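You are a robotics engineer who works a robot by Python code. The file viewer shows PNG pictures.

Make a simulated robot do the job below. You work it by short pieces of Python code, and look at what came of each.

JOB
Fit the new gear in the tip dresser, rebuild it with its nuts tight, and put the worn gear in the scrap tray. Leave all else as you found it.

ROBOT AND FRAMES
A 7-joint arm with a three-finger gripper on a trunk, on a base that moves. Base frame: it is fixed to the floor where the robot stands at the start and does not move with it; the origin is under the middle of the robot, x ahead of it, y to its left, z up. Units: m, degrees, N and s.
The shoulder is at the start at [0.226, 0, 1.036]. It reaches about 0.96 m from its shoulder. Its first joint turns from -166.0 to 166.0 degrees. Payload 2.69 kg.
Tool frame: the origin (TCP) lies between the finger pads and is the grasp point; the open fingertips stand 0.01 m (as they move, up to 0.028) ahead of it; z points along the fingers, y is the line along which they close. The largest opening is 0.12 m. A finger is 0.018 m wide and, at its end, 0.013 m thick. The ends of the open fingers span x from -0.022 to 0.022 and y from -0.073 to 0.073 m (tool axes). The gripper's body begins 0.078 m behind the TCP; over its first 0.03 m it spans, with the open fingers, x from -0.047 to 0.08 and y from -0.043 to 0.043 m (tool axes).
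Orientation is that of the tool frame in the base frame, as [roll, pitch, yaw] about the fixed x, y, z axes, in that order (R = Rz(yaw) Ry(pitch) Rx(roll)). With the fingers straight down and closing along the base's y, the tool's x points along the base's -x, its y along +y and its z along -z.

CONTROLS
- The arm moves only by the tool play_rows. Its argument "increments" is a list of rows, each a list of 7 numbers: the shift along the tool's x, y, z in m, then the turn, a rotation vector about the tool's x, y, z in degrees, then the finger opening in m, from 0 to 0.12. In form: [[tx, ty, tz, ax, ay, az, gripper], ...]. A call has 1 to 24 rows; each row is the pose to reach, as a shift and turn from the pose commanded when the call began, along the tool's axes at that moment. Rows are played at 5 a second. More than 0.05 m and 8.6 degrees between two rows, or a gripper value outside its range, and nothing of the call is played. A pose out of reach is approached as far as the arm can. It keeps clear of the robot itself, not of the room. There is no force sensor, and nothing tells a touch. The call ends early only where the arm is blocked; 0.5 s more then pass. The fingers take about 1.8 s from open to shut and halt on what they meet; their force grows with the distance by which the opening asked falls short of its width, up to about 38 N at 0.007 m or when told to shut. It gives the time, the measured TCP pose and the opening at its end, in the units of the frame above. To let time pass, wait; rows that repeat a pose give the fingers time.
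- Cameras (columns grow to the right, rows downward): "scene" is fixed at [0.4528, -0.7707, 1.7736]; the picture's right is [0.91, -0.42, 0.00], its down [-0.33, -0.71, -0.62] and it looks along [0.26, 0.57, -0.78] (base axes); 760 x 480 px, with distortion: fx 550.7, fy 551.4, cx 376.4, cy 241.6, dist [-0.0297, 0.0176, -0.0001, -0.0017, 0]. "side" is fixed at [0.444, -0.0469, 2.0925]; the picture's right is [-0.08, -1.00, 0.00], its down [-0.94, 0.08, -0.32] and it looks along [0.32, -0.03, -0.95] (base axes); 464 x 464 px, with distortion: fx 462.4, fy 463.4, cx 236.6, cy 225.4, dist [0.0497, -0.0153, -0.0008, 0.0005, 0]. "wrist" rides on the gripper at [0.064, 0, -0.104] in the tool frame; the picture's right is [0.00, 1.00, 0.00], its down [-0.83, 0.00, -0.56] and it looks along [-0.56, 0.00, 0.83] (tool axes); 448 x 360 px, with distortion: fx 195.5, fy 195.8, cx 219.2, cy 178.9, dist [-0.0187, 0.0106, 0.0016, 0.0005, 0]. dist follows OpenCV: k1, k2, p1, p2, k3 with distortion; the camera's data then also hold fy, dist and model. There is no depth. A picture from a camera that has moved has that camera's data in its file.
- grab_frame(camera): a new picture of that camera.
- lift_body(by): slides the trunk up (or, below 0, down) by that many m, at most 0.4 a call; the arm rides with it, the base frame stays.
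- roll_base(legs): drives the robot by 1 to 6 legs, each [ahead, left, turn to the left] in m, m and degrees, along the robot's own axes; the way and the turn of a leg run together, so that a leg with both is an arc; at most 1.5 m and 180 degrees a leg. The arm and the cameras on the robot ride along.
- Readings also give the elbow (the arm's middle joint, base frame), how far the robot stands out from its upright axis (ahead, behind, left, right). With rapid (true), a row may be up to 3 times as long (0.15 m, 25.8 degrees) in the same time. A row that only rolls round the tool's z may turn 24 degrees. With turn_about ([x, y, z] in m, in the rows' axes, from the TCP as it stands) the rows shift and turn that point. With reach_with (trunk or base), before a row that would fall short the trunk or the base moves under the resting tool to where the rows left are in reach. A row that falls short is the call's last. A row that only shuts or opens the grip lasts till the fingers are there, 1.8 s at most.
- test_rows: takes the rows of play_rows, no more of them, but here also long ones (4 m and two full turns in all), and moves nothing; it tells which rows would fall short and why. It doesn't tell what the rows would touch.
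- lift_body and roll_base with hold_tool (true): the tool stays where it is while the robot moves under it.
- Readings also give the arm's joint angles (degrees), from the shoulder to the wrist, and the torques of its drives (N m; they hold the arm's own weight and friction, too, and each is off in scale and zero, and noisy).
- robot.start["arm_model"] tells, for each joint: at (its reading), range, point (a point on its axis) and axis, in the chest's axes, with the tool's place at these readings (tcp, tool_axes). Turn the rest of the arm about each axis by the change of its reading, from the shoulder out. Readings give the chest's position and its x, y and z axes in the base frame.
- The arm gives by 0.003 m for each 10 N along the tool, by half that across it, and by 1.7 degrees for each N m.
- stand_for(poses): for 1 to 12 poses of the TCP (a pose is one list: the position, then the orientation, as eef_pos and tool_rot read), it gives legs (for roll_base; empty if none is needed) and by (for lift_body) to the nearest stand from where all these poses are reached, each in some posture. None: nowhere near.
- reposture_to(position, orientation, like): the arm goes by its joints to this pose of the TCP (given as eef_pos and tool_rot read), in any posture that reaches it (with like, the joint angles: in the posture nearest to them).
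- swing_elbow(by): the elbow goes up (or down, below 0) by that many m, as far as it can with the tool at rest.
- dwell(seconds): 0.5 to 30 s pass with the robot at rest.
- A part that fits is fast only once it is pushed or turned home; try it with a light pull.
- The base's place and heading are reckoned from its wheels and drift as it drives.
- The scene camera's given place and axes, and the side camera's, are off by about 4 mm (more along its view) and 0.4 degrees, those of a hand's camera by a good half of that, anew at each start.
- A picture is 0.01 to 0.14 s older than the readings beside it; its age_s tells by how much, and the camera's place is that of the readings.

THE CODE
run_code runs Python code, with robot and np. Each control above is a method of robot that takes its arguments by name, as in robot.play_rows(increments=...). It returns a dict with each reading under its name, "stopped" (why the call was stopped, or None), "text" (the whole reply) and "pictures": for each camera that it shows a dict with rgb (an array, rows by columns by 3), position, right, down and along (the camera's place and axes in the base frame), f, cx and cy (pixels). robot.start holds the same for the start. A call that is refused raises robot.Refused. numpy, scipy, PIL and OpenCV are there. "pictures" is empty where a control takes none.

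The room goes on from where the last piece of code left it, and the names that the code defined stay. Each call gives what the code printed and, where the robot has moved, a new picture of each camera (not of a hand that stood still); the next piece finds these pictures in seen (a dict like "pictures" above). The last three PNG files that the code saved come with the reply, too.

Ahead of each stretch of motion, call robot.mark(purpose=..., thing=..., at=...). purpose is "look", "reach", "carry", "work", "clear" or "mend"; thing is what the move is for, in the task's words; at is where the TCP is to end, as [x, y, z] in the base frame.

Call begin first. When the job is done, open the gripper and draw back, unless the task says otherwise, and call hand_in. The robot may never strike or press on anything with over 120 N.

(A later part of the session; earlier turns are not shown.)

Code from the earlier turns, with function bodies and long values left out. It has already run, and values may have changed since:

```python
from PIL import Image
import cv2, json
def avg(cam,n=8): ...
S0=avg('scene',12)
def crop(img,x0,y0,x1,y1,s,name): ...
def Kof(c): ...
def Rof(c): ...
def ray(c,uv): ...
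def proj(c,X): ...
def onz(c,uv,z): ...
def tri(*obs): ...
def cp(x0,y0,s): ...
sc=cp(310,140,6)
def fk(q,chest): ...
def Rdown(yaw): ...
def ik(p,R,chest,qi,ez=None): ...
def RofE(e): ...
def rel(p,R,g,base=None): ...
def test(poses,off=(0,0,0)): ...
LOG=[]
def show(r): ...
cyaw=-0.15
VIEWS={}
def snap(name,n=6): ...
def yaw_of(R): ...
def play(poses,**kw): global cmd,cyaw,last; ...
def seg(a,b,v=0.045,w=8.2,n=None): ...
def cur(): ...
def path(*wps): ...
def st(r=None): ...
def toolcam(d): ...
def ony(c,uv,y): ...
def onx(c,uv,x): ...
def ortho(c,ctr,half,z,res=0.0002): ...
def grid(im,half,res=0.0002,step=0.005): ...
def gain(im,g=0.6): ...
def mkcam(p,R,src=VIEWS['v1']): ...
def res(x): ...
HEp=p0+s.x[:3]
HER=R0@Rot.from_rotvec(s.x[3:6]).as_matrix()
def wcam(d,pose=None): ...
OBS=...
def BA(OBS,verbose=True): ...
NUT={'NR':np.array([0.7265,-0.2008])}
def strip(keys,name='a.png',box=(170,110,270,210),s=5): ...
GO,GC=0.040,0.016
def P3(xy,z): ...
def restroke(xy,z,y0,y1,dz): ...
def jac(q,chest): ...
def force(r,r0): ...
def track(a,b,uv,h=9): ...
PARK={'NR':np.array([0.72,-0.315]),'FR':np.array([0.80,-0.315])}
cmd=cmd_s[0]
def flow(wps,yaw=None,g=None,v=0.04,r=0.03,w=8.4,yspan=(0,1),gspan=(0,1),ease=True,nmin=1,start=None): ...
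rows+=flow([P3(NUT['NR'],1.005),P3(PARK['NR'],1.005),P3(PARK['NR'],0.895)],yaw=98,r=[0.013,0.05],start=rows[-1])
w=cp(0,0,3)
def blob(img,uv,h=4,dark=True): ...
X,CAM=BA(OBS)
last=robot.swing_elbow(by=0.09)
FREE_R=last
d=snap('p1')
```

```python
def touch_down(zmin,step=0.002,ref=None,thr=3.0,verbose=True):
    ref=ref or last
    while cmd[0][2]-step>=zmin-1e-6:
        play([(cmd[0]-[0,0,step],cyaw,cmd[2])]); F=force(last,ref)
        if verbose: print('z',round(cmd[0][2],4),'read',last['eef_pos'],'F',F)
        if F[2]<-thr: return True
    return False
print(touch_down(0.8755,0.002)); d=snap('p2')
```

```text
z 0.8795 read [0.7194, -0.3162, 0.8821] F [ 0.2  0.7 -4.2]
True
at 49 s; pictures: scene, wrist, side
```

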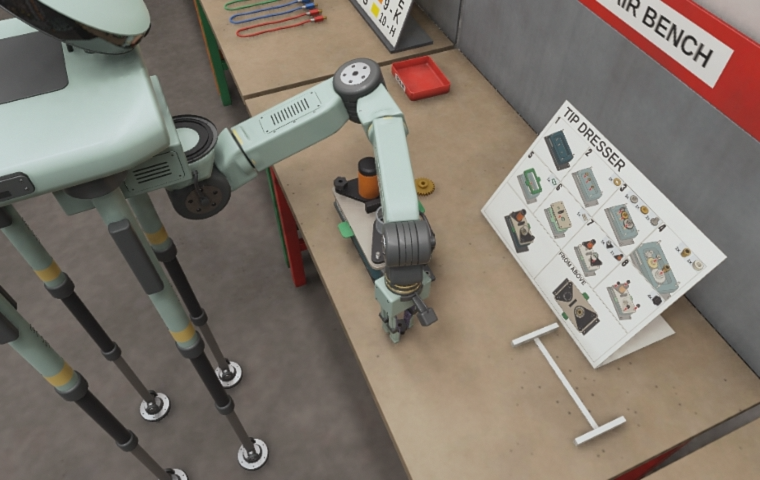

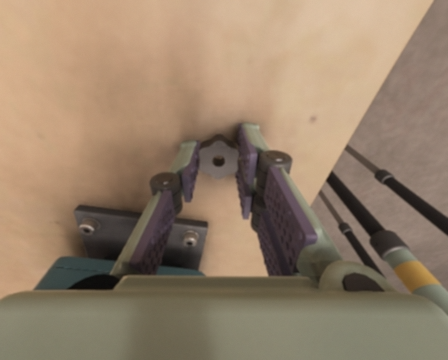

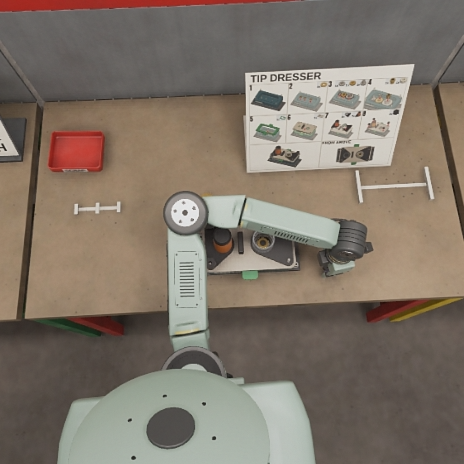

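```python
def lobes(c,ctr,z,r0=.0128,r1=.0152,show=False):
    th=np.radians(np.arange(0,360,3)); vals=[]
    g=cv2.cvtColor(c['rgb'],cv2.COLOR_RGB2GRAY).astype(np.float32)
    im=grid(gain(ortho(c,ctr,.025,z,.000125)),.025,.000125)
    return im
def hexdraw(im,ang,res=.000125,R=.0153):
    n=im.shape[0]; im=im.copy()
    for k in range(6):
        a=np.radians(ang+60*k); u=n/2-.5-np.sin(a)*R/res; v=n/2-.5-np.cos(a)*R/res
        cv2.circle(im,(int(round(u)),int(round(v))),3,(255,255,0),-1)
    return im
ims=[hexdraw(lobes(CAM['v7'],X['FR'],X['FR'][2]),28),hexdraw(lobes(CAM['v5'],X['FR'],X['FR'][2]),28),hexdraw(lobes(CAM['v1'],X['NL'],X['NL'][2]),28)]
ims2=[hexdraw(lobes(CAM['D'],X[k],X[k][2]),28) for k in('NL','FL')]+[hexdraw(lobes(CAM['S'],X['FL'],X['FL'][2]),28)]
Image.fromarray(np.vstack([np.hstack(ims),np.hstack(ims2)])).save('a.png')
```

```text
at 49 s; pictures: a.png
```

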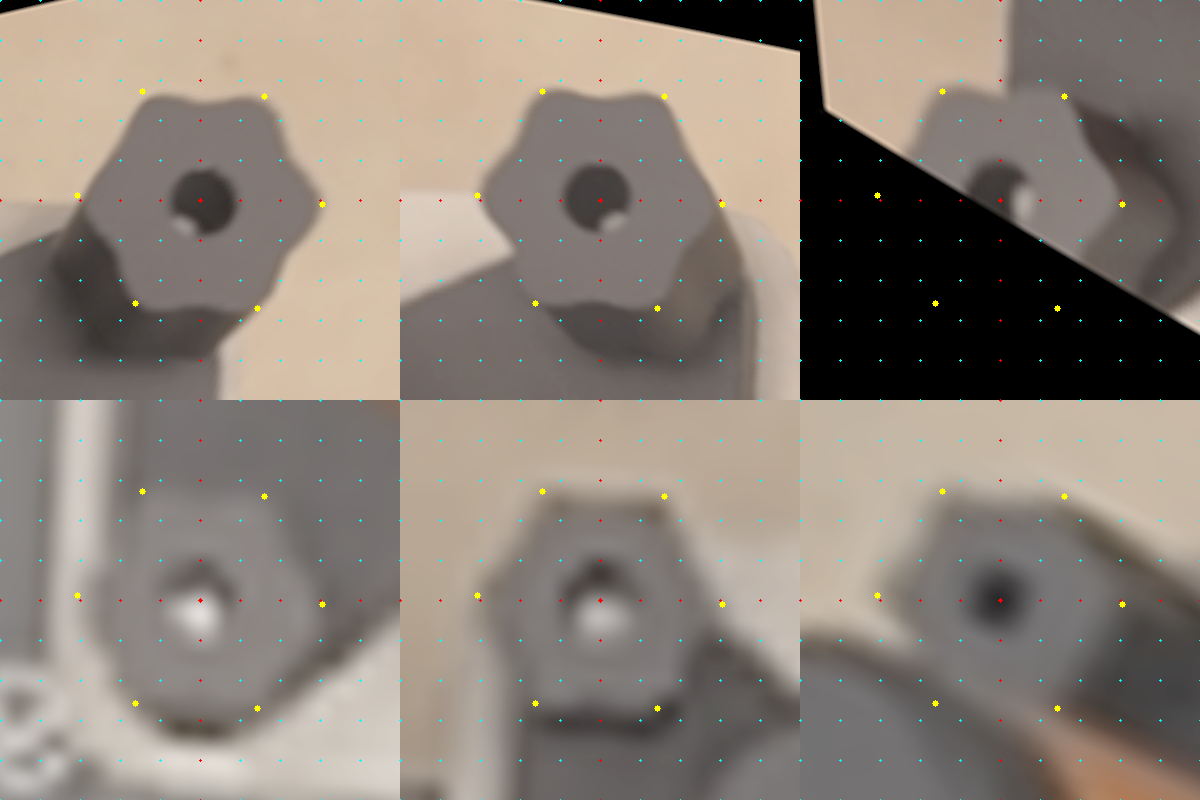

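```python
NUT['FR']=np.array([0.8297,-0.2043]); NUT['NL']=np.array([0.7324,-0.0012]); NUT['FL']=np.array([0.8363,-0.0043])
ZT=0.9704; ZP=0.8802
def nut_in_tool(d,ztool=0.016,guess=(218,160.5),h=8):
    g=cv2.cvtColor(d['rgb'],cv2.COLOR_RGB2GRAY).astype(np.float32)
    return g
robot.mark(purpose='clear',thing='near right nut',at=[0.72,-0.315,0.92])
play([(cmd[0],98,GO)]); snap('p3')
robot.mark(purpose='reach',thing='far right nut',at=[0.8297,-0.2043,ZT])
rows=seg(cur(),(P3(PARK['NR'],0.90),98,GO),n=1)
rows+=flow([P3(PARK['NR'],1.005),P3(NUT['FR'],1.005),P3(NUT['FR'],0.986)],yaw=-32,r=[0.05,0.02],start=rows[-1])
rows+=seg(rows[-1],(P3(NUT['FR'],ZT),-32,GO),n=2)
play(rows); st(); print(last['elbow'],last['joint angles'],[l for l in last['text'].split('\n') if 'allow' in l]); d=snap('fr0'); FREE_R=last
strip(['v3','fr0','p3'],box=(190,130,250,190),s=8)
```

```text
t 53.5 pos [0.8289, -0.2036, 0.9713] err mm [-0.8  0.7  0.9] yaw -32.0 rot err [-0.1  0.3  0.1] g 0.0394 q7 123.5 tau [-0.09, 16.58, -9.2, -2.63, 0.11, -0.03, -0.04]
[0.7889, 0.1469, 1.1327] [-23.6, 104.1, 74.0, 108.1, 71.1, 100.3, 123.5] ["joints allow a turn about the tool's z of: [50.0, -300.0]"]
at 54 s; pictures: scene, wrist, side, a.png
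```

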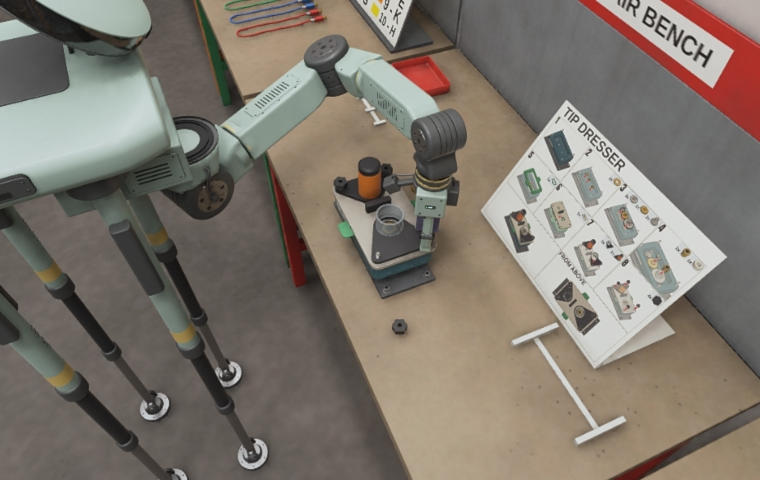

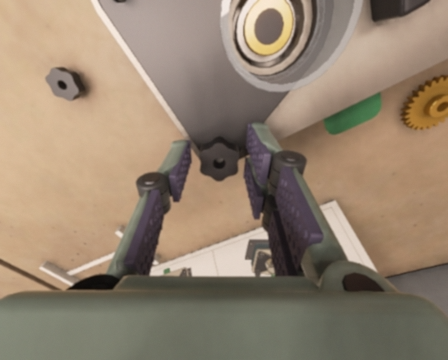

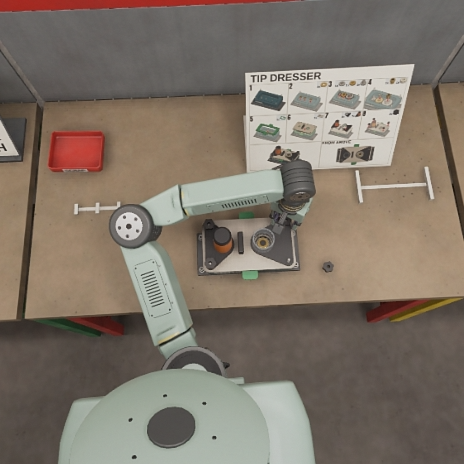

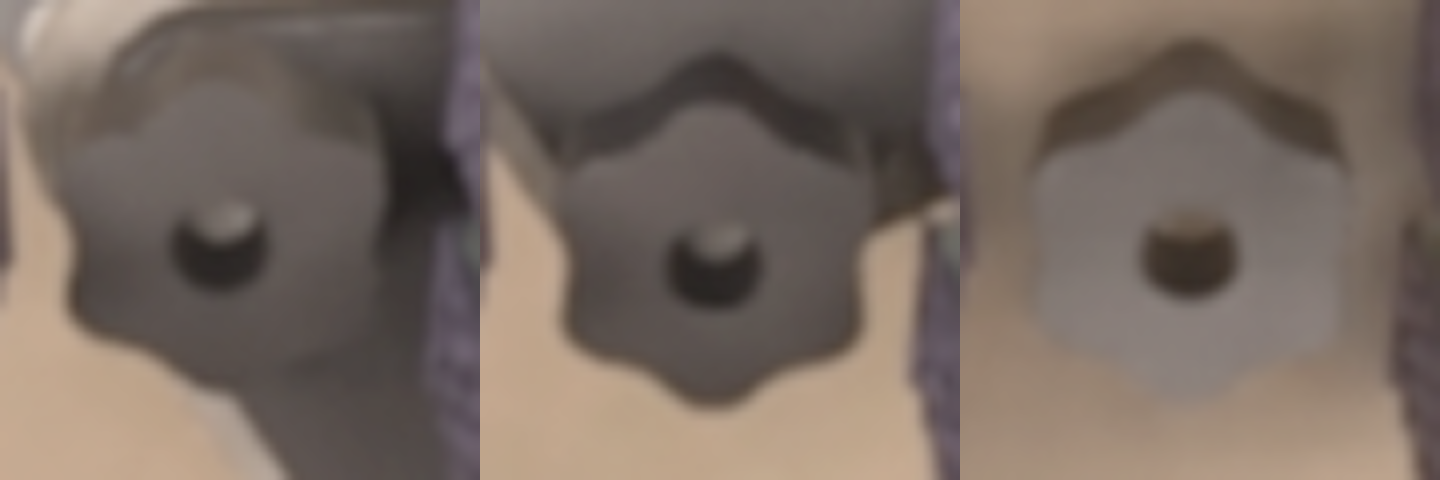

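```python
def swivel(r):
    ch=np.array(r['chest position']); _,_,ps=fk(np.array(r['joint angles']),ch); S=ps[1];W=ps[5];E=ps[3]
    u=(W-S)/np.linalg.norm(W-S); e=E-S-u*((E-S)@u); h=np.cross([0,0,1],u); h/=np.linalg.norm(h); up=np.cross(u,h)
    return np.degrees(np.arctan2(e@up,e@h))
print(swivel(robot.start))
for l in LOG: print(l[0],l[1],l[3]['elbow'],round(swivel(l[3]),1),l[3]['joint angles'])
tcam=mkcam(HEp,HER)
def tool_xy(uv,zt): return onz(tcam,uv,zt)
def corr(uv,zt=0.016,tgt=(217.8,160.4)):
    e=tool_xy(uv,zt)-tool_xy(tgt,zt); return (cmd[1]@e)[:2]
s_=cp(190,130,8); print(s_(220,246),s_(714-480,265),s_(1190-960,254)); print(corr(s_(714-480,265)))
```

```text
1.797828441303546
[ 0.735 -0.19   1.07 ] -30.0 [0.7723, 0.1466, 1.1755] 1.2 [-24.1, 109.6, 58.8, 114.2, 57.7, 108.0, 108.9]
[ 0.7256 -0.2     1.002 ] -32.0 [0.7802, 0.1447, 1.1492] 2.3 [-22.9, 105.8, 65.0, 120.5, 63.0, 102.3, 107.6]
[ 0.7252 -0.1996  0.9685] -32.0 [0.7854, 0.1462, 1.1318] 2.2 [-23.5, 103.3, 68.5, 123.6, 66.5, 99.8, 106.9]
[ 0.7265 -0.2008  0.9704] -32 [0.7854, 0.1462, 1.1318] 2.1 [-23.4, 103.2, 68.5, 123.6, 66.5, 99.7, 106.9]
[ 0.7265 -0.2008  0.9714] 112.0 [0.765, 0.1577, 1.1792] 11.8 [-26.6, 111.4, 71.8, 123.9, 62.4, 92.2, -33.5]
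[ 0.7265 -0.2008  0.9724] 248.0 [0.759, 0.1571, 1.1894] 15.2 [-27.3, 114.2, 73.2, 123.7, 60.7, 89.6, -168.5]
[ 0.7265 -0.2008  0.9754] 248 [0.755, 0.1607, 1.1946] 15.3 [-27.4, 114.3, 73.1, 123.8, 60.6, 89.5, -168.6]
[ 0.7265 -0.2008  0.9714] -52 [0.7845, 0.1478, 1.1274] 1.2 [-23.1, 102.7, 67.7, 123.6, 66.7, 100.6, 126.7]
[ 0.7265 -0.2008  0.9754] 248.0 [0.7599, 0.1559, 1.1861] 14.3 [-27.3, 113.6, 72.5, 123.6, 60.8, 90.3, -168.4]
[ 0.726  -0.2006  0.9726] -52 [0.7846, 0.1472, 1.1373] 2.6 [-23.5, 103.9, 68.1, 123.7, 66.1, 99.7, 126.6]
[ 0.726  -0.2006  0.9766] 248.0 [0.7523, 0.1584, 1.206] 17.3 [-28.2, 116.2, 73.3, 123.7, 59.4, 88.3, -167.1]
[ 0.726  -0.2006  0.9738] -52 [0.7862, 0.1468, 1.1314] 2.1 [-23.3, 103.5, 68.0, 123.4, 66.2, 100.1, 126.9]
[ 0.726  -0.2006  0.9778] 248.0 [0.7529, 0.1594, 1.1979] 16.1 [-27.7, 115.2, 73.0, 123.5, 59.8, 89.3, -167.7]
[ 0.726  -0.2006  0.9753] -52 [0.7861, 0.1439, 1.1257] 0.8 [-22.9, 102.7, 67.1, 123.2, 66.4, 101.3, 126.5]
[ 0.726  -0.2006  0.9793] 248.0 [0.7546, 0.1556, 1.2028] 16.1 [-27.6, 115.4, 72.6, 123.0, 59.5, 89.6, -167.7]
[ 0.72  -0.315  0.895] 98.0 [0.812, 0.0284, 1.0785] -1.0 [-3.9, 95.9, 79.2, 113.2, 80.1, 97.5, -28.7]
[ 0.72   -0.315   0.8815] 98.0 [0.8015, 0.0388, 1.1411] 12.9 [-5.3, 106.4, 88.2, 114.0, 74.2, 85.1, -26.7]
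[ 0.72   -0.315   0.8795] 98.0 [0.7984, 0.037, 1.1394] 13.0 [-5.1, 106.3, 88.4, 114.0, 74.3, 84.9, -26.8]
[ 0.72   -0.315   0.8795] 98 [0.7984, 0.037, 1.1394] 12.9 [-5.1, 106.2, 88.5, 114.1, 74.4, 84.8, -26.9]
[ 0.8297 -0.2043  0.9704] -32.0 [0.7889, 0.1469, 1.1327] 2.5 [-23.6, 104.1, 74.0, 108.1, 71.1, 100.3, 123.5]
(217.0625, 160.3125) (218.8125, 162.6875) (218.3125, 161.3125)
[ 0.0019 -0.0003]
at 54 s; pictures: none, as the robot has not moved
```

```python
NUT['FR']=NUT['FR']+[0.0013,-0.0001]
robot.mark(purpose='work',thing='far right nut',at=[*NUT['FR'],0.98])
xy=NUT['FR']
play([(P3(xy,ZT),-32,GO),(P3(xy,ZT),-32,GC)]); st(); print(force(last,FREE_R)); snap('fr1')
play(seg(cur(),(P3(xy,ZT),-16,GC),n=2)+seg((P3(xy,ZT),-16,GC),(P3(xy,ZT+.0012),258,GC),w=23.5)); st(); print(force(last,FREE_R)); snap('fr2')
turns=290; z=ZT+.0012
restroke(xy,z,-42,258,0.00125); turns+=300; z+=.00125
st(); print(force(LOG[-2][3],FREE_R),force(last,FREE_R)); snap('fr3')
strip(['fr1','fr2','fr3'],box=(190,130,250,190),s=8)
```

```text
t 54.6 pos [0.8296, -0.204, 0.971] err mm [-1.4  0.4  0.6] yaw -32 rot err [-0.1  0.3  0.2] g 0.0283 q7 123.5 tau [0.13, 16.73, -9.59, -2.13, -0.25, -0.05, -0.03]
[-1.6 -0.   0.8]
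t 57.8 pos [0.8296, -0.2043, 0.9714] err mm [-1.4  0.1 -0.2] yaw 258.0 rot err [0.1 0.2 0.1] g 0.0283 q7 -163.1 tau [0.55, 16.88, -11.09, -3.73, -0.43, -0.92, -0.13]
[-0.7 -3.4  4. ]
t 65.5 pos [0.8292, -0.2045, 0.9735] err mm [-1.8 -0.1  0.7] yaw 258.0 rot err [-0.1 -0.1  0.3] g 0.0283 q7 -162.5 tau [-1.31, 16.22, -9.12, -4.04, 1.09, 0.47, -0.15]
[-2.3 -2.   1.4] [3.8 2.  0.7]
at 65 s; pictures: scene, wrist, side, a.png
```

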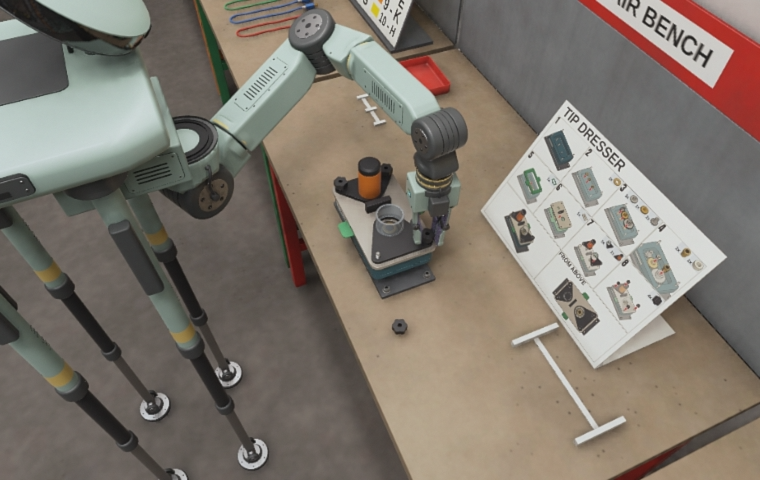

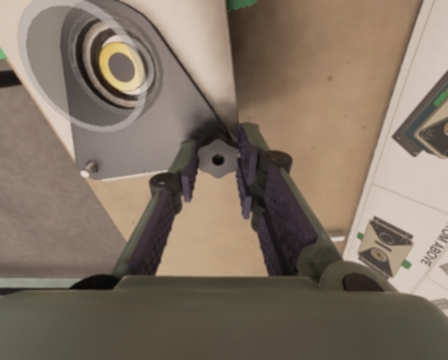

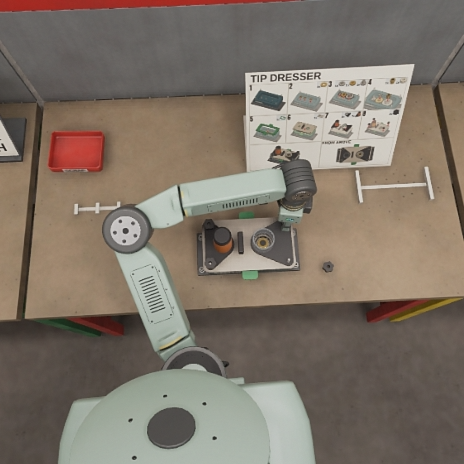

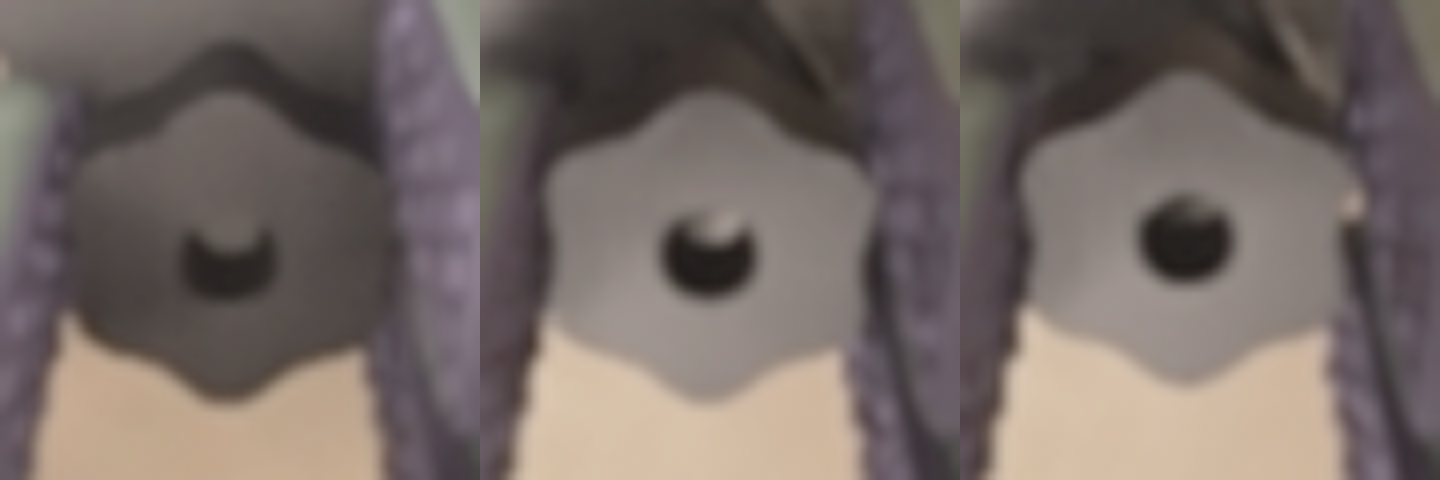

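```python
NUT['FR']=xy=np.array([0.8304,-0.2044])
for k in range(4):
    pull=0.00125 if turns+300<1100 else 0.004
    restroke(xy,z,-42,258,pull); turns+=300; z+=.00125
    F=force(last,FREE_R); st(); print(turns,'F',F,'at grip',force(LOG[-2][3],FREE_R)); snap('fr%d'%(4+k))
    if pull>.002 and F[2]<5: break
strip(['fr4','fr5','fr%d'%(4+k)],box=(190,130,250,190),s=8)
```

```text
t 73.2 pos [0.8282, -0.2052, 0.976] err mm [-2.2 -0.8  1.9] yaw 258.0 rot err [-0.3  0.3  0.2] g 0.0281 q7 -162.1 tau [-1.28, 16.19, -8.4, -3.99, 0.52, 0.35, -0.16]
890 F [2.4 1.7 0.1] at grip [0.9 1.8 1.6]
t 80.9 pos [0.8299, -0.2045, 0.9765] err mm [-0.5 -0.1 -1.6] yaw 258.0 rot err [0.  0.2 0.3] g 0.0278 q7 -163.1 tau [0.39, 18.05, -12.34, -4.74, 0.44, -1.11, -0.13]
1190 F [ 2.3 -4.1  7.2] at grip [-2.4 -1.8  1. ]
t 88.3 pos [0.8295, -0.2047, 0.9797] err mm [-0.9 -0.3  0.4] yaw 258.0 rot err [0.1 0.1 0.3] g 0.0279 q7 -162.7 tau [0.65, 15.74, -9.48, -4.36, -0.03, -0.74, 0.03]
1490 F [ 1.3 -3.   0.7] at grip [-0.7 -0.1  1.1]
at 88 s; pictures: scene, wrist, side, a.png
```

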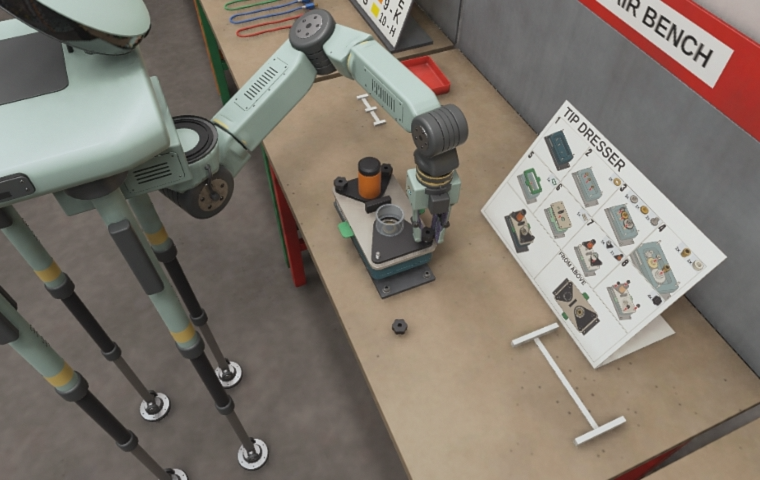

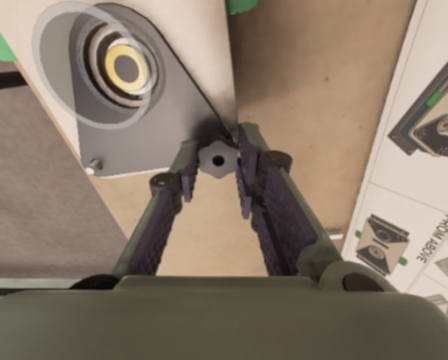

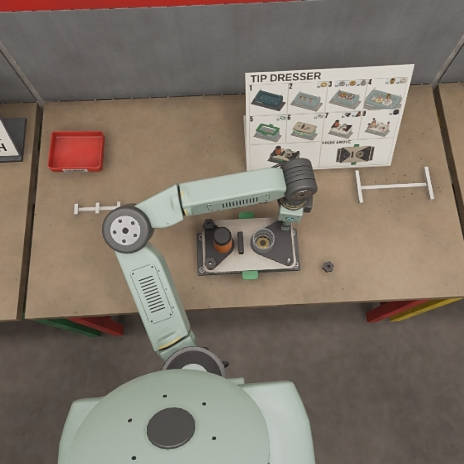

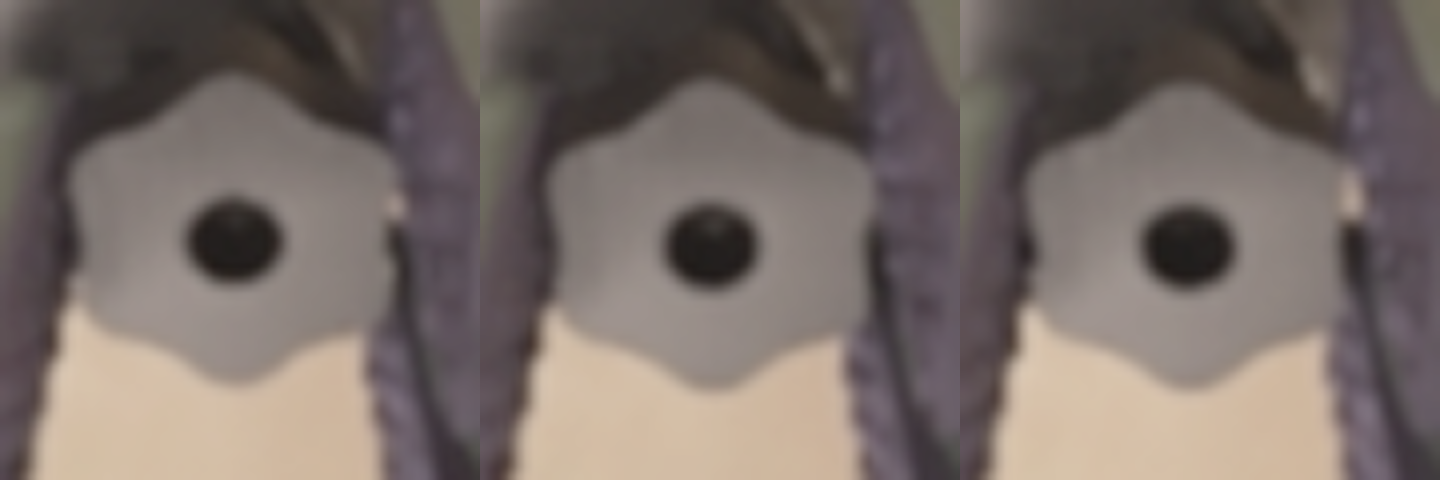

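```python
PARK['FR']=np.array([0.92,-0.215])
robot.mark(purpose='carry',thing='far right nut',at=[*PARK['FR'],ZP])
rows=seg(cur(),(P3(NUT['FR'],0.992),258,GC),n=2)
rows+=flow([P3(NUT['FR'],1.003),P3(PARK['FR'],1.003),P3(PARK['FR'],0.888)],yaw=108,r=[0.011,0.04],start=rows[-1])
rows+=seg(rows[-1],(P3(PARK['FR'],0.883),108,GC),n=1)
play(rows); st(); print(last['elbow']); ref=last
print(touch_down(0.876,0.003,ref)); d=snap('p4')
crop(gain(VIEWS['p0']['rgb'],.8),135,110,320,270,7,'a.png')
```

```text
t 93.1 pos [0.9204, -0.2155, 0.8846] err mm [ 0.4 -0.5  1.6] yaw 108.0 rot err [-0.1  0.3  0.2] g 0.0279 q7 -4.8 tau [-0.32, 20.49, -10.45, -0.75, -0.07, 0.0, -0.05]
[0.8014, 0.1238, 1.0778]
z 0.88 read [0.9201, -0.2155, 0.8815] F [ 1.  -0.8 -3.6]
True
at 93 s; pictures: scene, wrist, side, a.png
```

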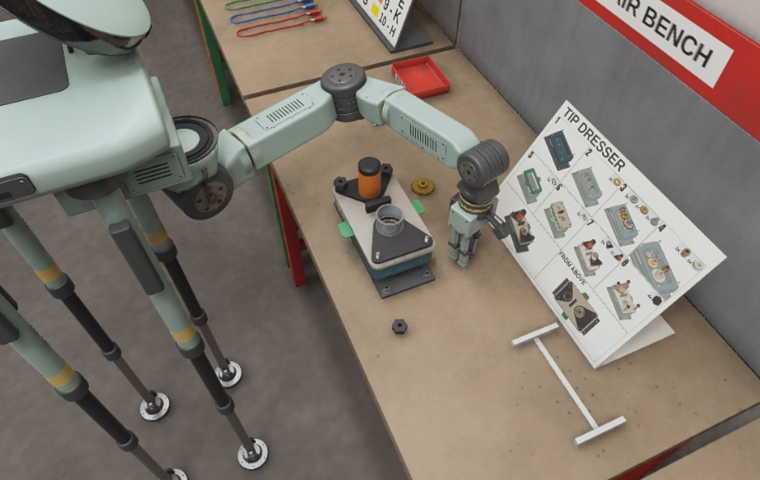

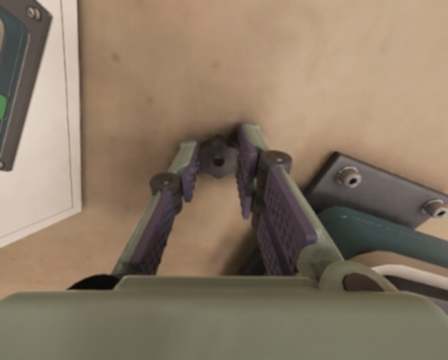

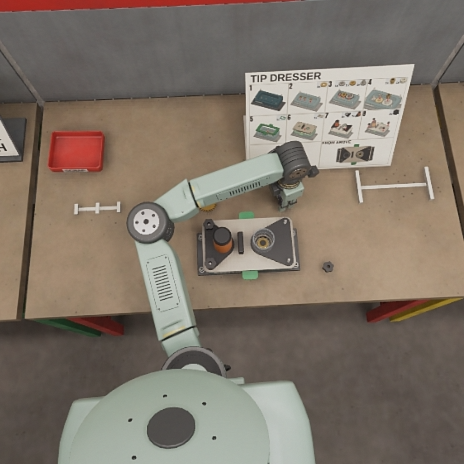

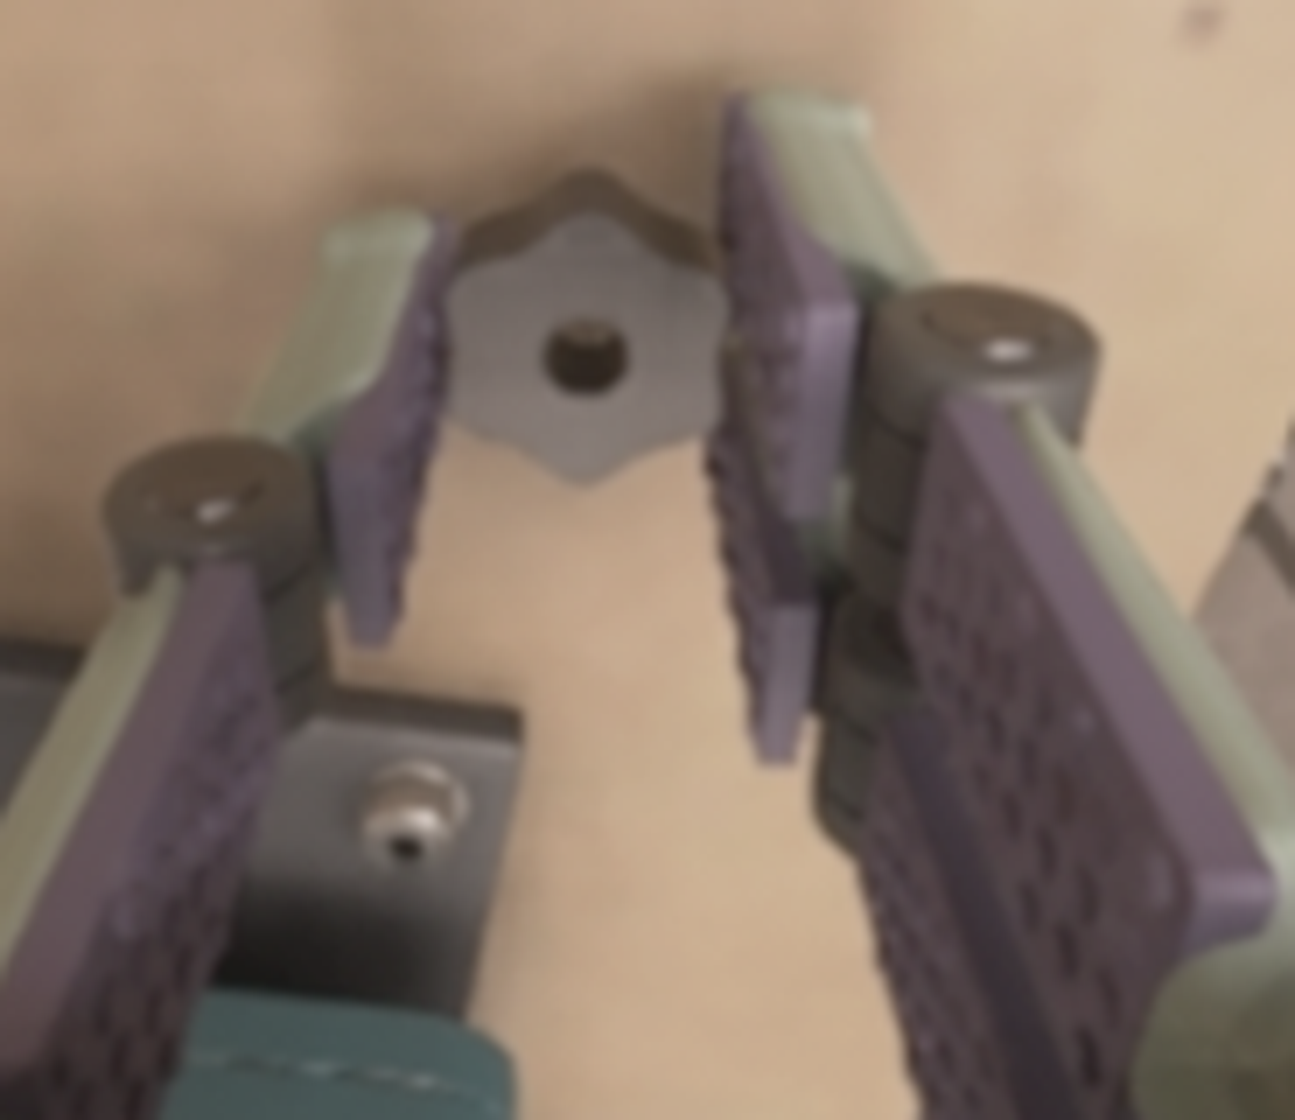

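```python
k_=cp(135,110,7)
for xk in (0.022,0.024,0.026):
    print(xk,'d ctr',onx(tcam,k_(988,335),xk),'d out',onx(tcam,k_(1100,350),xk),'s ctr',onx(tcam,k_(210,490),xk-.0126),'s out',onx(tcam,k_(103,510),xk-.0126))
for uv in [(1050,420),(1200,630),(1290,770)]: print('link',onx(tcam,k_(*uv),.0195),onx(tcam,k_(*uv),.017))
print('tip',onx(tcam,k_(868,120),.021))
def circ(c,ctr,r,z,n=90):
    th=np.linspace(0,2*np.pi,n); return proj(c,np.c_[ctr[0]+r*np.cos(th),ctr[1]+r*np.sin(th),np.full(n,z)])
def overlay(c,polys,box,s,name=None,g=.7,cols=None):
    x0,y0,x1,y1=box; im=cv2.resize(gain(c['rgb'],g)[y0:y1,x0:x1],None,fx=s,fy=s,interpolation=cv2.INTER_CUBIC)
    for i,P_ in enumerate(polys):
        Q=((np.array(P_)-[x0,y0]+.5)*s-.5)
        col=(cols[i] if cols else [(255,0,0),(0,255,0),(0,128,255),(255,255,0),(255,0,255)][i%5])
        for q in Q: cv2.circle(im,(int(round(q[0])),int(round(q[1]))),1,col,-1)
    if name: Image.fromarray(im).save(name)
    return im
M=np.array([0.7832,-0.0371])
overlay(CAM['v1'],[circ(CAM['v1'],M,.0215,z) for z in(0.937,1.003,1.0135)],(300,20,448,160),7,'a.png')
overlay(CAM['S'],[circ(CAM['S'],M,.0215,z) for z in(0.937,1.003,1.0135)],(340,145,400,210),14,'b.png')
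```

```text
0.022 d ctr [ 0.022   0.0264 -0.0229] d out [ 0.022   0.033  -0.0248] s ctr [ 0.0094 -0.0253 -0.0228] s out [ 0.0094 -0.032  -0.0253]
0.024 d ctr [ 0.024   0.0251 -0.0268] d out [ 0.024   0.0314 -0.0286] s ctr [ 0.0114 -0.0243 -0.0257] s out [ 0.0114 -0.0307 -0.0282]
0.026 d ctr [ 0.026   0.0239 -0.0307] d out [ 0.026   0.0298 -0.0323] s ctr [ 0.0134 -0.0233 -0.0287] s out [ 0.0134 -0.0295 -0.031 ]
link [ 0.0195  0.0291 -0.0292] [ 0.017   0.0307 -0.025 ]
link [ 0.0195  0.031  -0.0492] [ 0.017   0.0327 -0.0461]
link [ 0.0195  0.0315 -0.0586] [ 0.017   0.0332 -0.0561]
tip [0.021  0.0261 0.0214]
at 93 s; pictures: a.png, b.png
```

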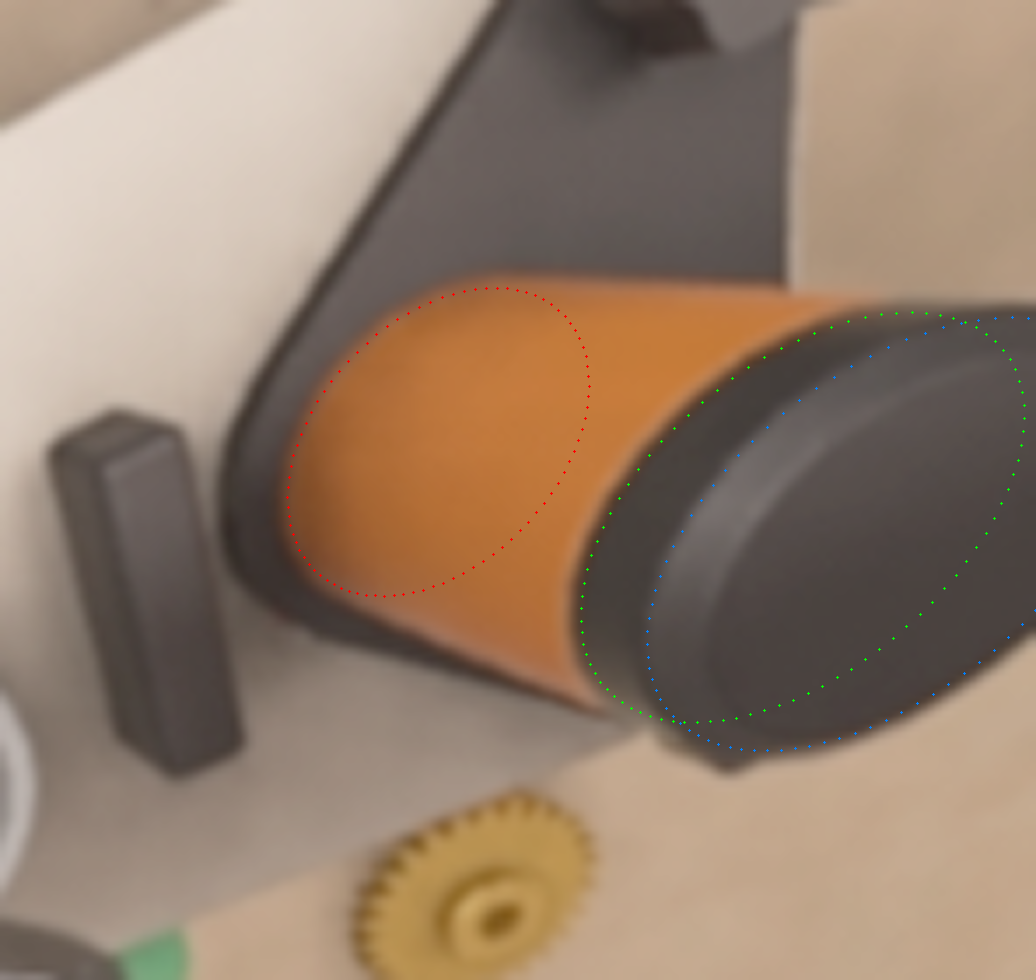

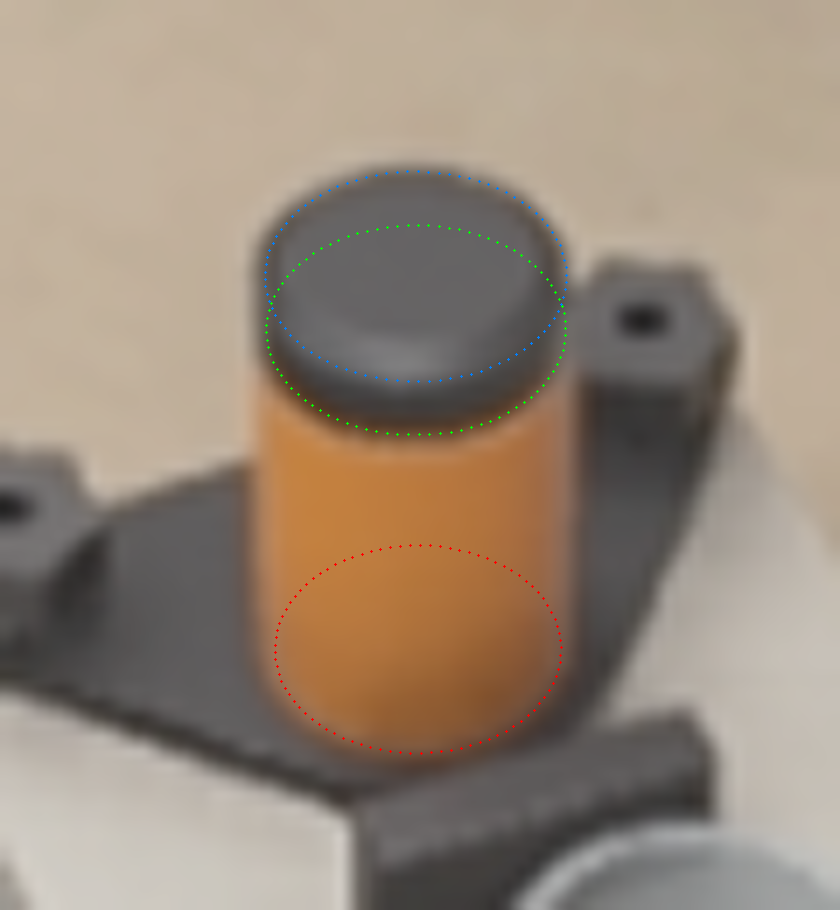

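```python
robot.mark(purpose='clear',thing='far right nut',at=[*PARK['FR'],0.92])
play([(cmd[0],108,GO)]); snap('p5')
robot.mark(purpose='reach',thing='far left nut',at=[*NUT['FL'],ZT])
NUT['FL']=np.array([0.8368,-0.0043])
rows=seg(cur(),(P3(PARK['FR'],0.90),108,GO),n=1)
rows+=flow([P3(PARK['FR'],1.005),(0.90,-0.02,1.005),P3(NUT['FL'],1.005),P3(NUT['FL'],0.988)],yaw=-32,g=0.037,r=[0.06,0.05,0.015],start=rows[-1],yspan=(0,.95))
play(rows); st(); print(last['elbow'],last['joint angles'],[l for l in last['text'].split('\n') if 'allow' in l]); d=snap('fl0'); FREE_R=last
print(proj(tcam,[(0,0,.016+.988-ZT)]))
strip(['p5','fl0'],box=(170,110,270,210),s=7)
```

```text
t 98.5 pos [0.8366, -0.0049, 0.9891] err mm [-0.2 -0.6  1.1] yaw -32.0 rot err [-0.1  0.1 -0. ] g 0.0384 q7 143.6 tau [-0.49, 14.69, -9.12, -2.7, 0.15, -0.13, -0.2]
[0.678, 0.3075, 1.133] [-55.5, 103.2, 67.5, 118.7, 67.2, 102.6, 143.6] ["joints allow a turn about the tool's z of: [30.0, -320.0]"]
[[217.8451 148.3208]]
at 98 s; pictures: scene, wrist, side, a.png
```

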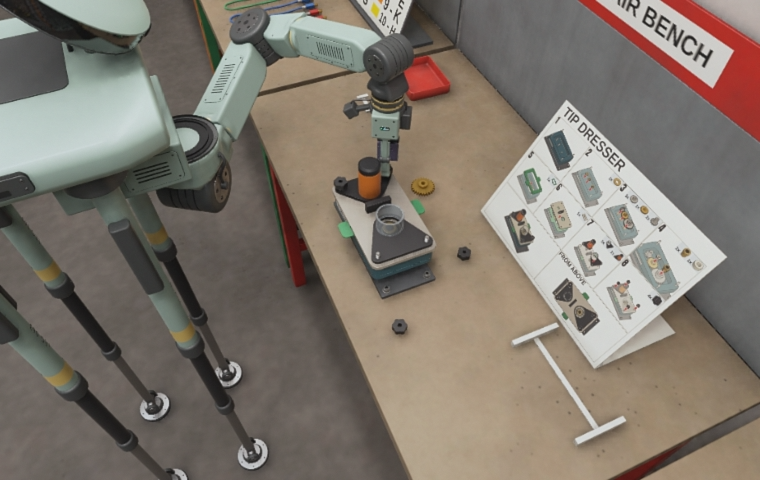

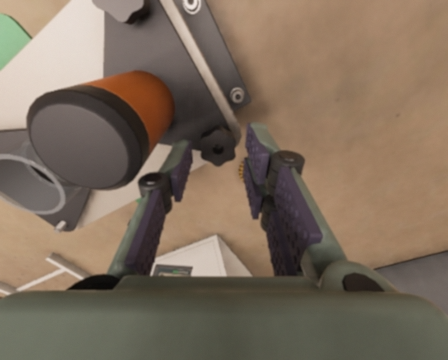

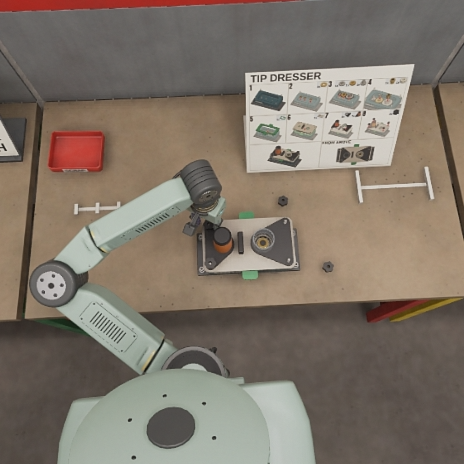

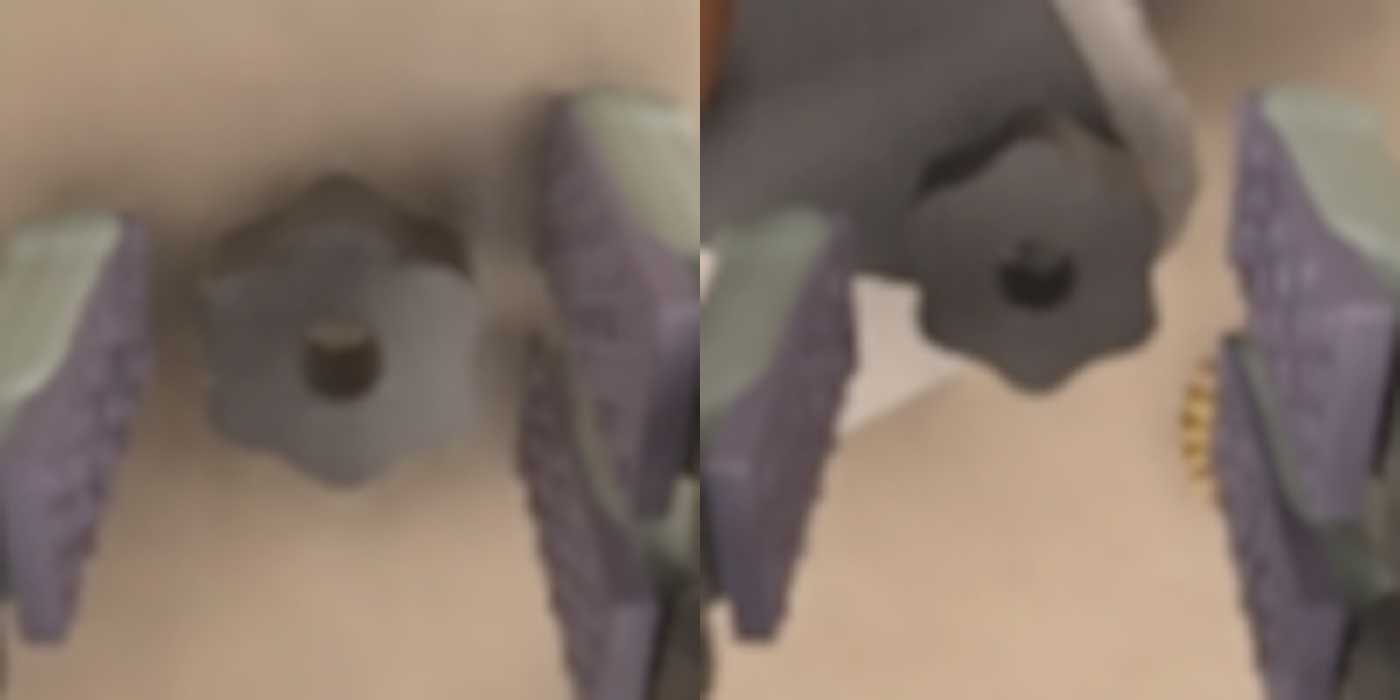

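```python
GO=0.037
xy=NUT['FL']
play(seg(cur(),(P3(xy,ZT),-32,GO),n=2)); st(); snap('fl1'); FREE_R=last
robot.mark(purpose='work',thing='far left nut',at=[*xy,0.98])
play([(P3(xy,ZT),-32,GC)]+seg((P3(xy,ZT),-32,GC),(P3(xy,ZT),-16,GC),n=2)+seg((P3(xy,ZT),-16,GC),(P3(xy,ZT+.0004),67,GC),w=23.5)); st(); print(force(last,FREE_R)); snap('fl2')
turns=99; z=ZT+.0004
def restroke(xy,z,y0,y1,dz,go=None):
    go=go or GO
    a=cur(); rows=[(a[0],a[1],go)]
    rows+=seg((a[0],a[1],go),(P3(xy,z),y0,go),w=23.9)
    rows+=[(P3(xy,z),y0,go),(P3(xy,z),y0,GC)]
    r2=seg((P3(xy,z),y0,GC),(P3(xy,z+dz),y1,GC),w=23.9)
    if len(rows)+len(r2)<=24: play(rows+r2)
    else: play(rows); play(r2)
restroke(xy,z,-53,67,.0005); turns+=120; z+=.0005
st(); print(force(last,FREE_R)); snap('fl3')
strip(['fl1','fl2','fl3'],box=(190,130,250,190),s=8)
crop(gain(avg('scene',4)['rgb']),335,120,425,220,9,'b.png')
```

```text
t 99.3 pos [0.836, -0.0039, 0.969] err mm [-0.8  0.4 -1.4] yaw -32.0 rot err [-0.   0.   0.1] g 0.0384 q7 143.7 tau [-0.51, 14.32, -9.32, -2.86, 0.11, -0.08, -0.13]
t 101.8 pos [0.8368, -0.003, 0.9708] err mm [0.  1.3 0. ] yaw 67.0 rot err [-0.1 -0.1  0.8] g 0.0276 q7 47.8 tau [0.18, 15.2, -10.87, -3.97, -0.59, -0.94, -0.13]
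[-0.3 -3.5  5.3]
t 106.4 pos [0.8357, -0.0023, 0.974] err mm [-1.1  2.   2.7] yaw 67.0 rot err [-0.1 -0.1  0.8] g 0.0284 q7 47.4 tau [0.95, 13.05, -8.28, -1.99, -1.51, -1.08, -0.13]
[-3.1 -5.6 -3. ]
at 106 s; pictures: scene, wrist, side, a.png, b.png
```

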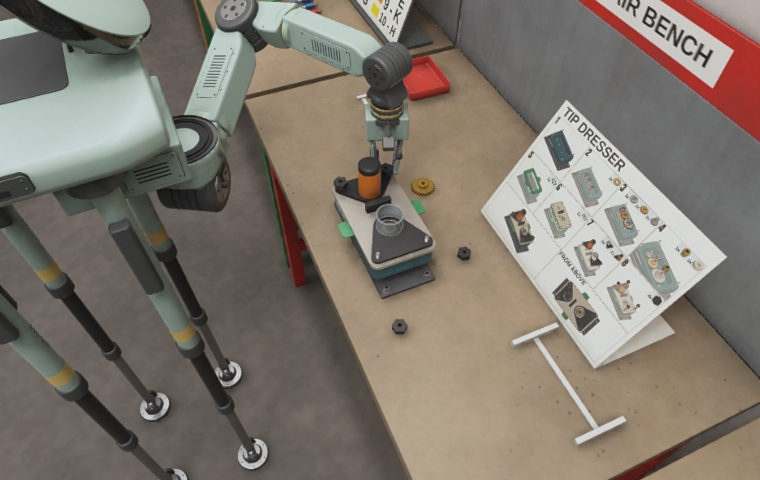

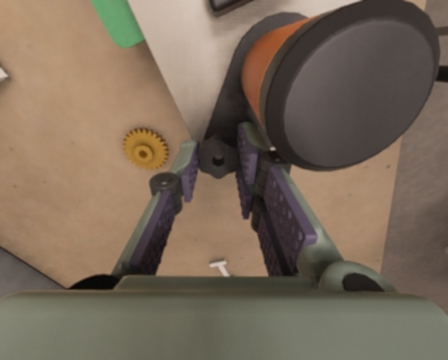

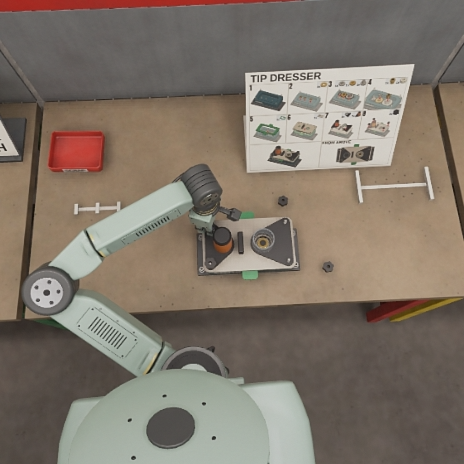

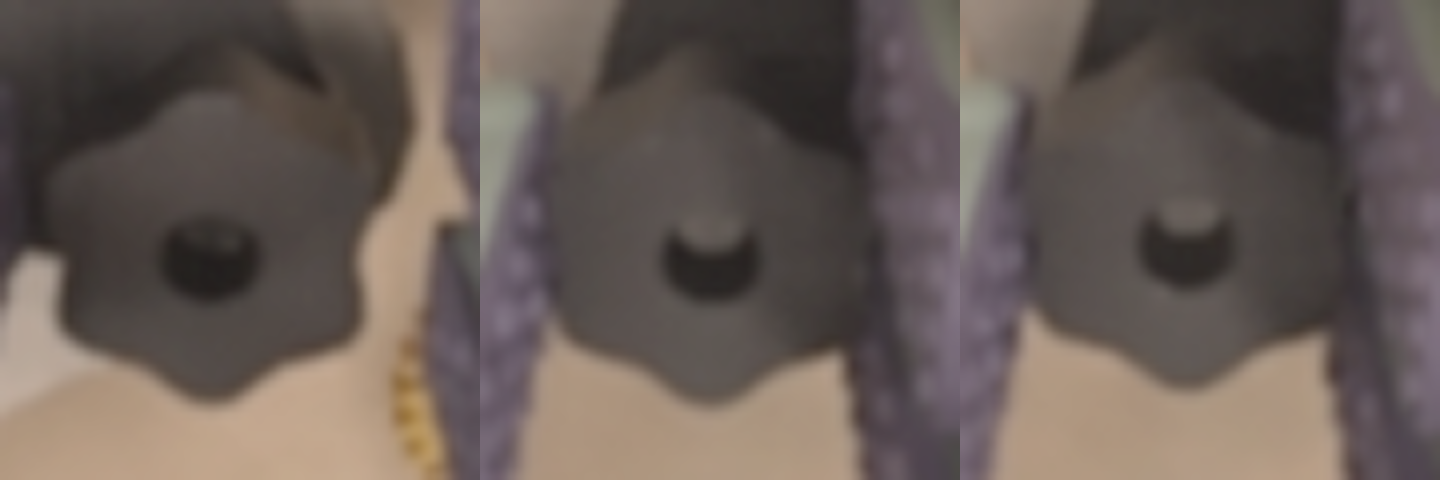

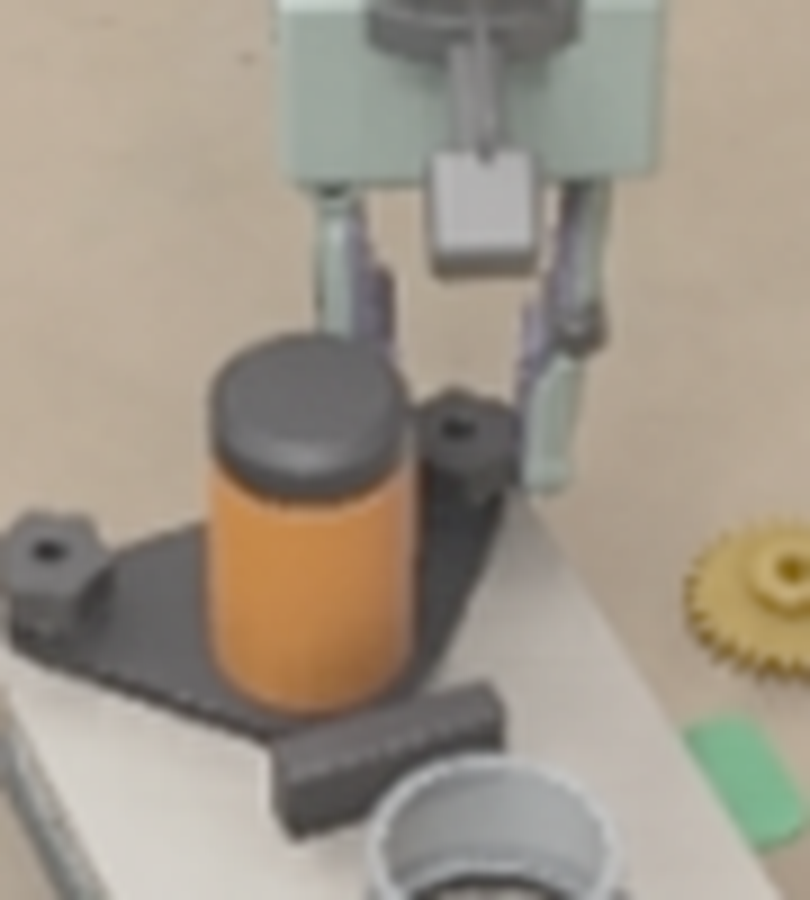

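```python
NUT['FL']=xy=np.array([0.8369,-0.0036])
for k in range(13):
    pull=0.0005 if turns+120<1290 else 0.0035
    restroke(xy,z,-53,67,pull); turns+=120; z+=.0005
    F=force(last,FREE_R); print(turns,'F',F,last['eef_pos'],round(cmd[0][2],4),last['grip_width'],last['joint torques'][6])
    if pull>.002:
        snap('fl_%d'%turns)
        if F[2]<5: break
strip(['fl3','fl_1299','fl_%d'%turns],box=(190,130,250,190),s=8)
crop(gain(avg('scene',4)['rgb']),335,120,425,220,9,'b.png')
```

```text
339 F [-1.8  4.3 -3.4] [0.8359, -0.0048, 0.9732] 0.9718 0.028 -0.09
459 F [-1.4  3.7  0.5] [0.8351, -0.0043, 0.9732] 0.9723 0.028 -0.15
579 F [ 1.3  3.6 -0.2] [0.8367, -0.0041, 0.9734] 0.9728 0.0276 -0.17
699 F [-1.8  4.5  1.7] [0.836, -0.0043, 0.9733] 0.9733 0.0279 -0.06
819 F [-0.7  0.5 -0.3] [0.8359, -0.0044, 0.974] 0.9738 0.0279 -0.16
939 F [ 1.   2.7 -0.3] [0.8354, -0.0044, 0.9749] 0.9743 0.0276 -0.13
1059 F [-5.   2.   0.3] [0.837, -0.0047, 0.9764] 0.9748 0.0279 -0.11
1179 F [-0.   6.7 -0.2] [0.8351, -0.0049, 0.9758] 0.9753 0.0284 -0.18
1299 F [-3.7  2.7 11.6] [0.8355, -0.0046, 0.9756] 0.9788 0.028 -0.15
1419 F [-1.   3.4  6.5] [0.8363, -0.0047, 0.9764] 0.9793 0.028 -0.21
1539 F [ 0.3  0.  -0.8] [0.8366, -0.0042, 0.9798] 0.9798 0.0284 -0.03
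at 157 s; pictures: scene, wrist, side, a.png, b.png
```

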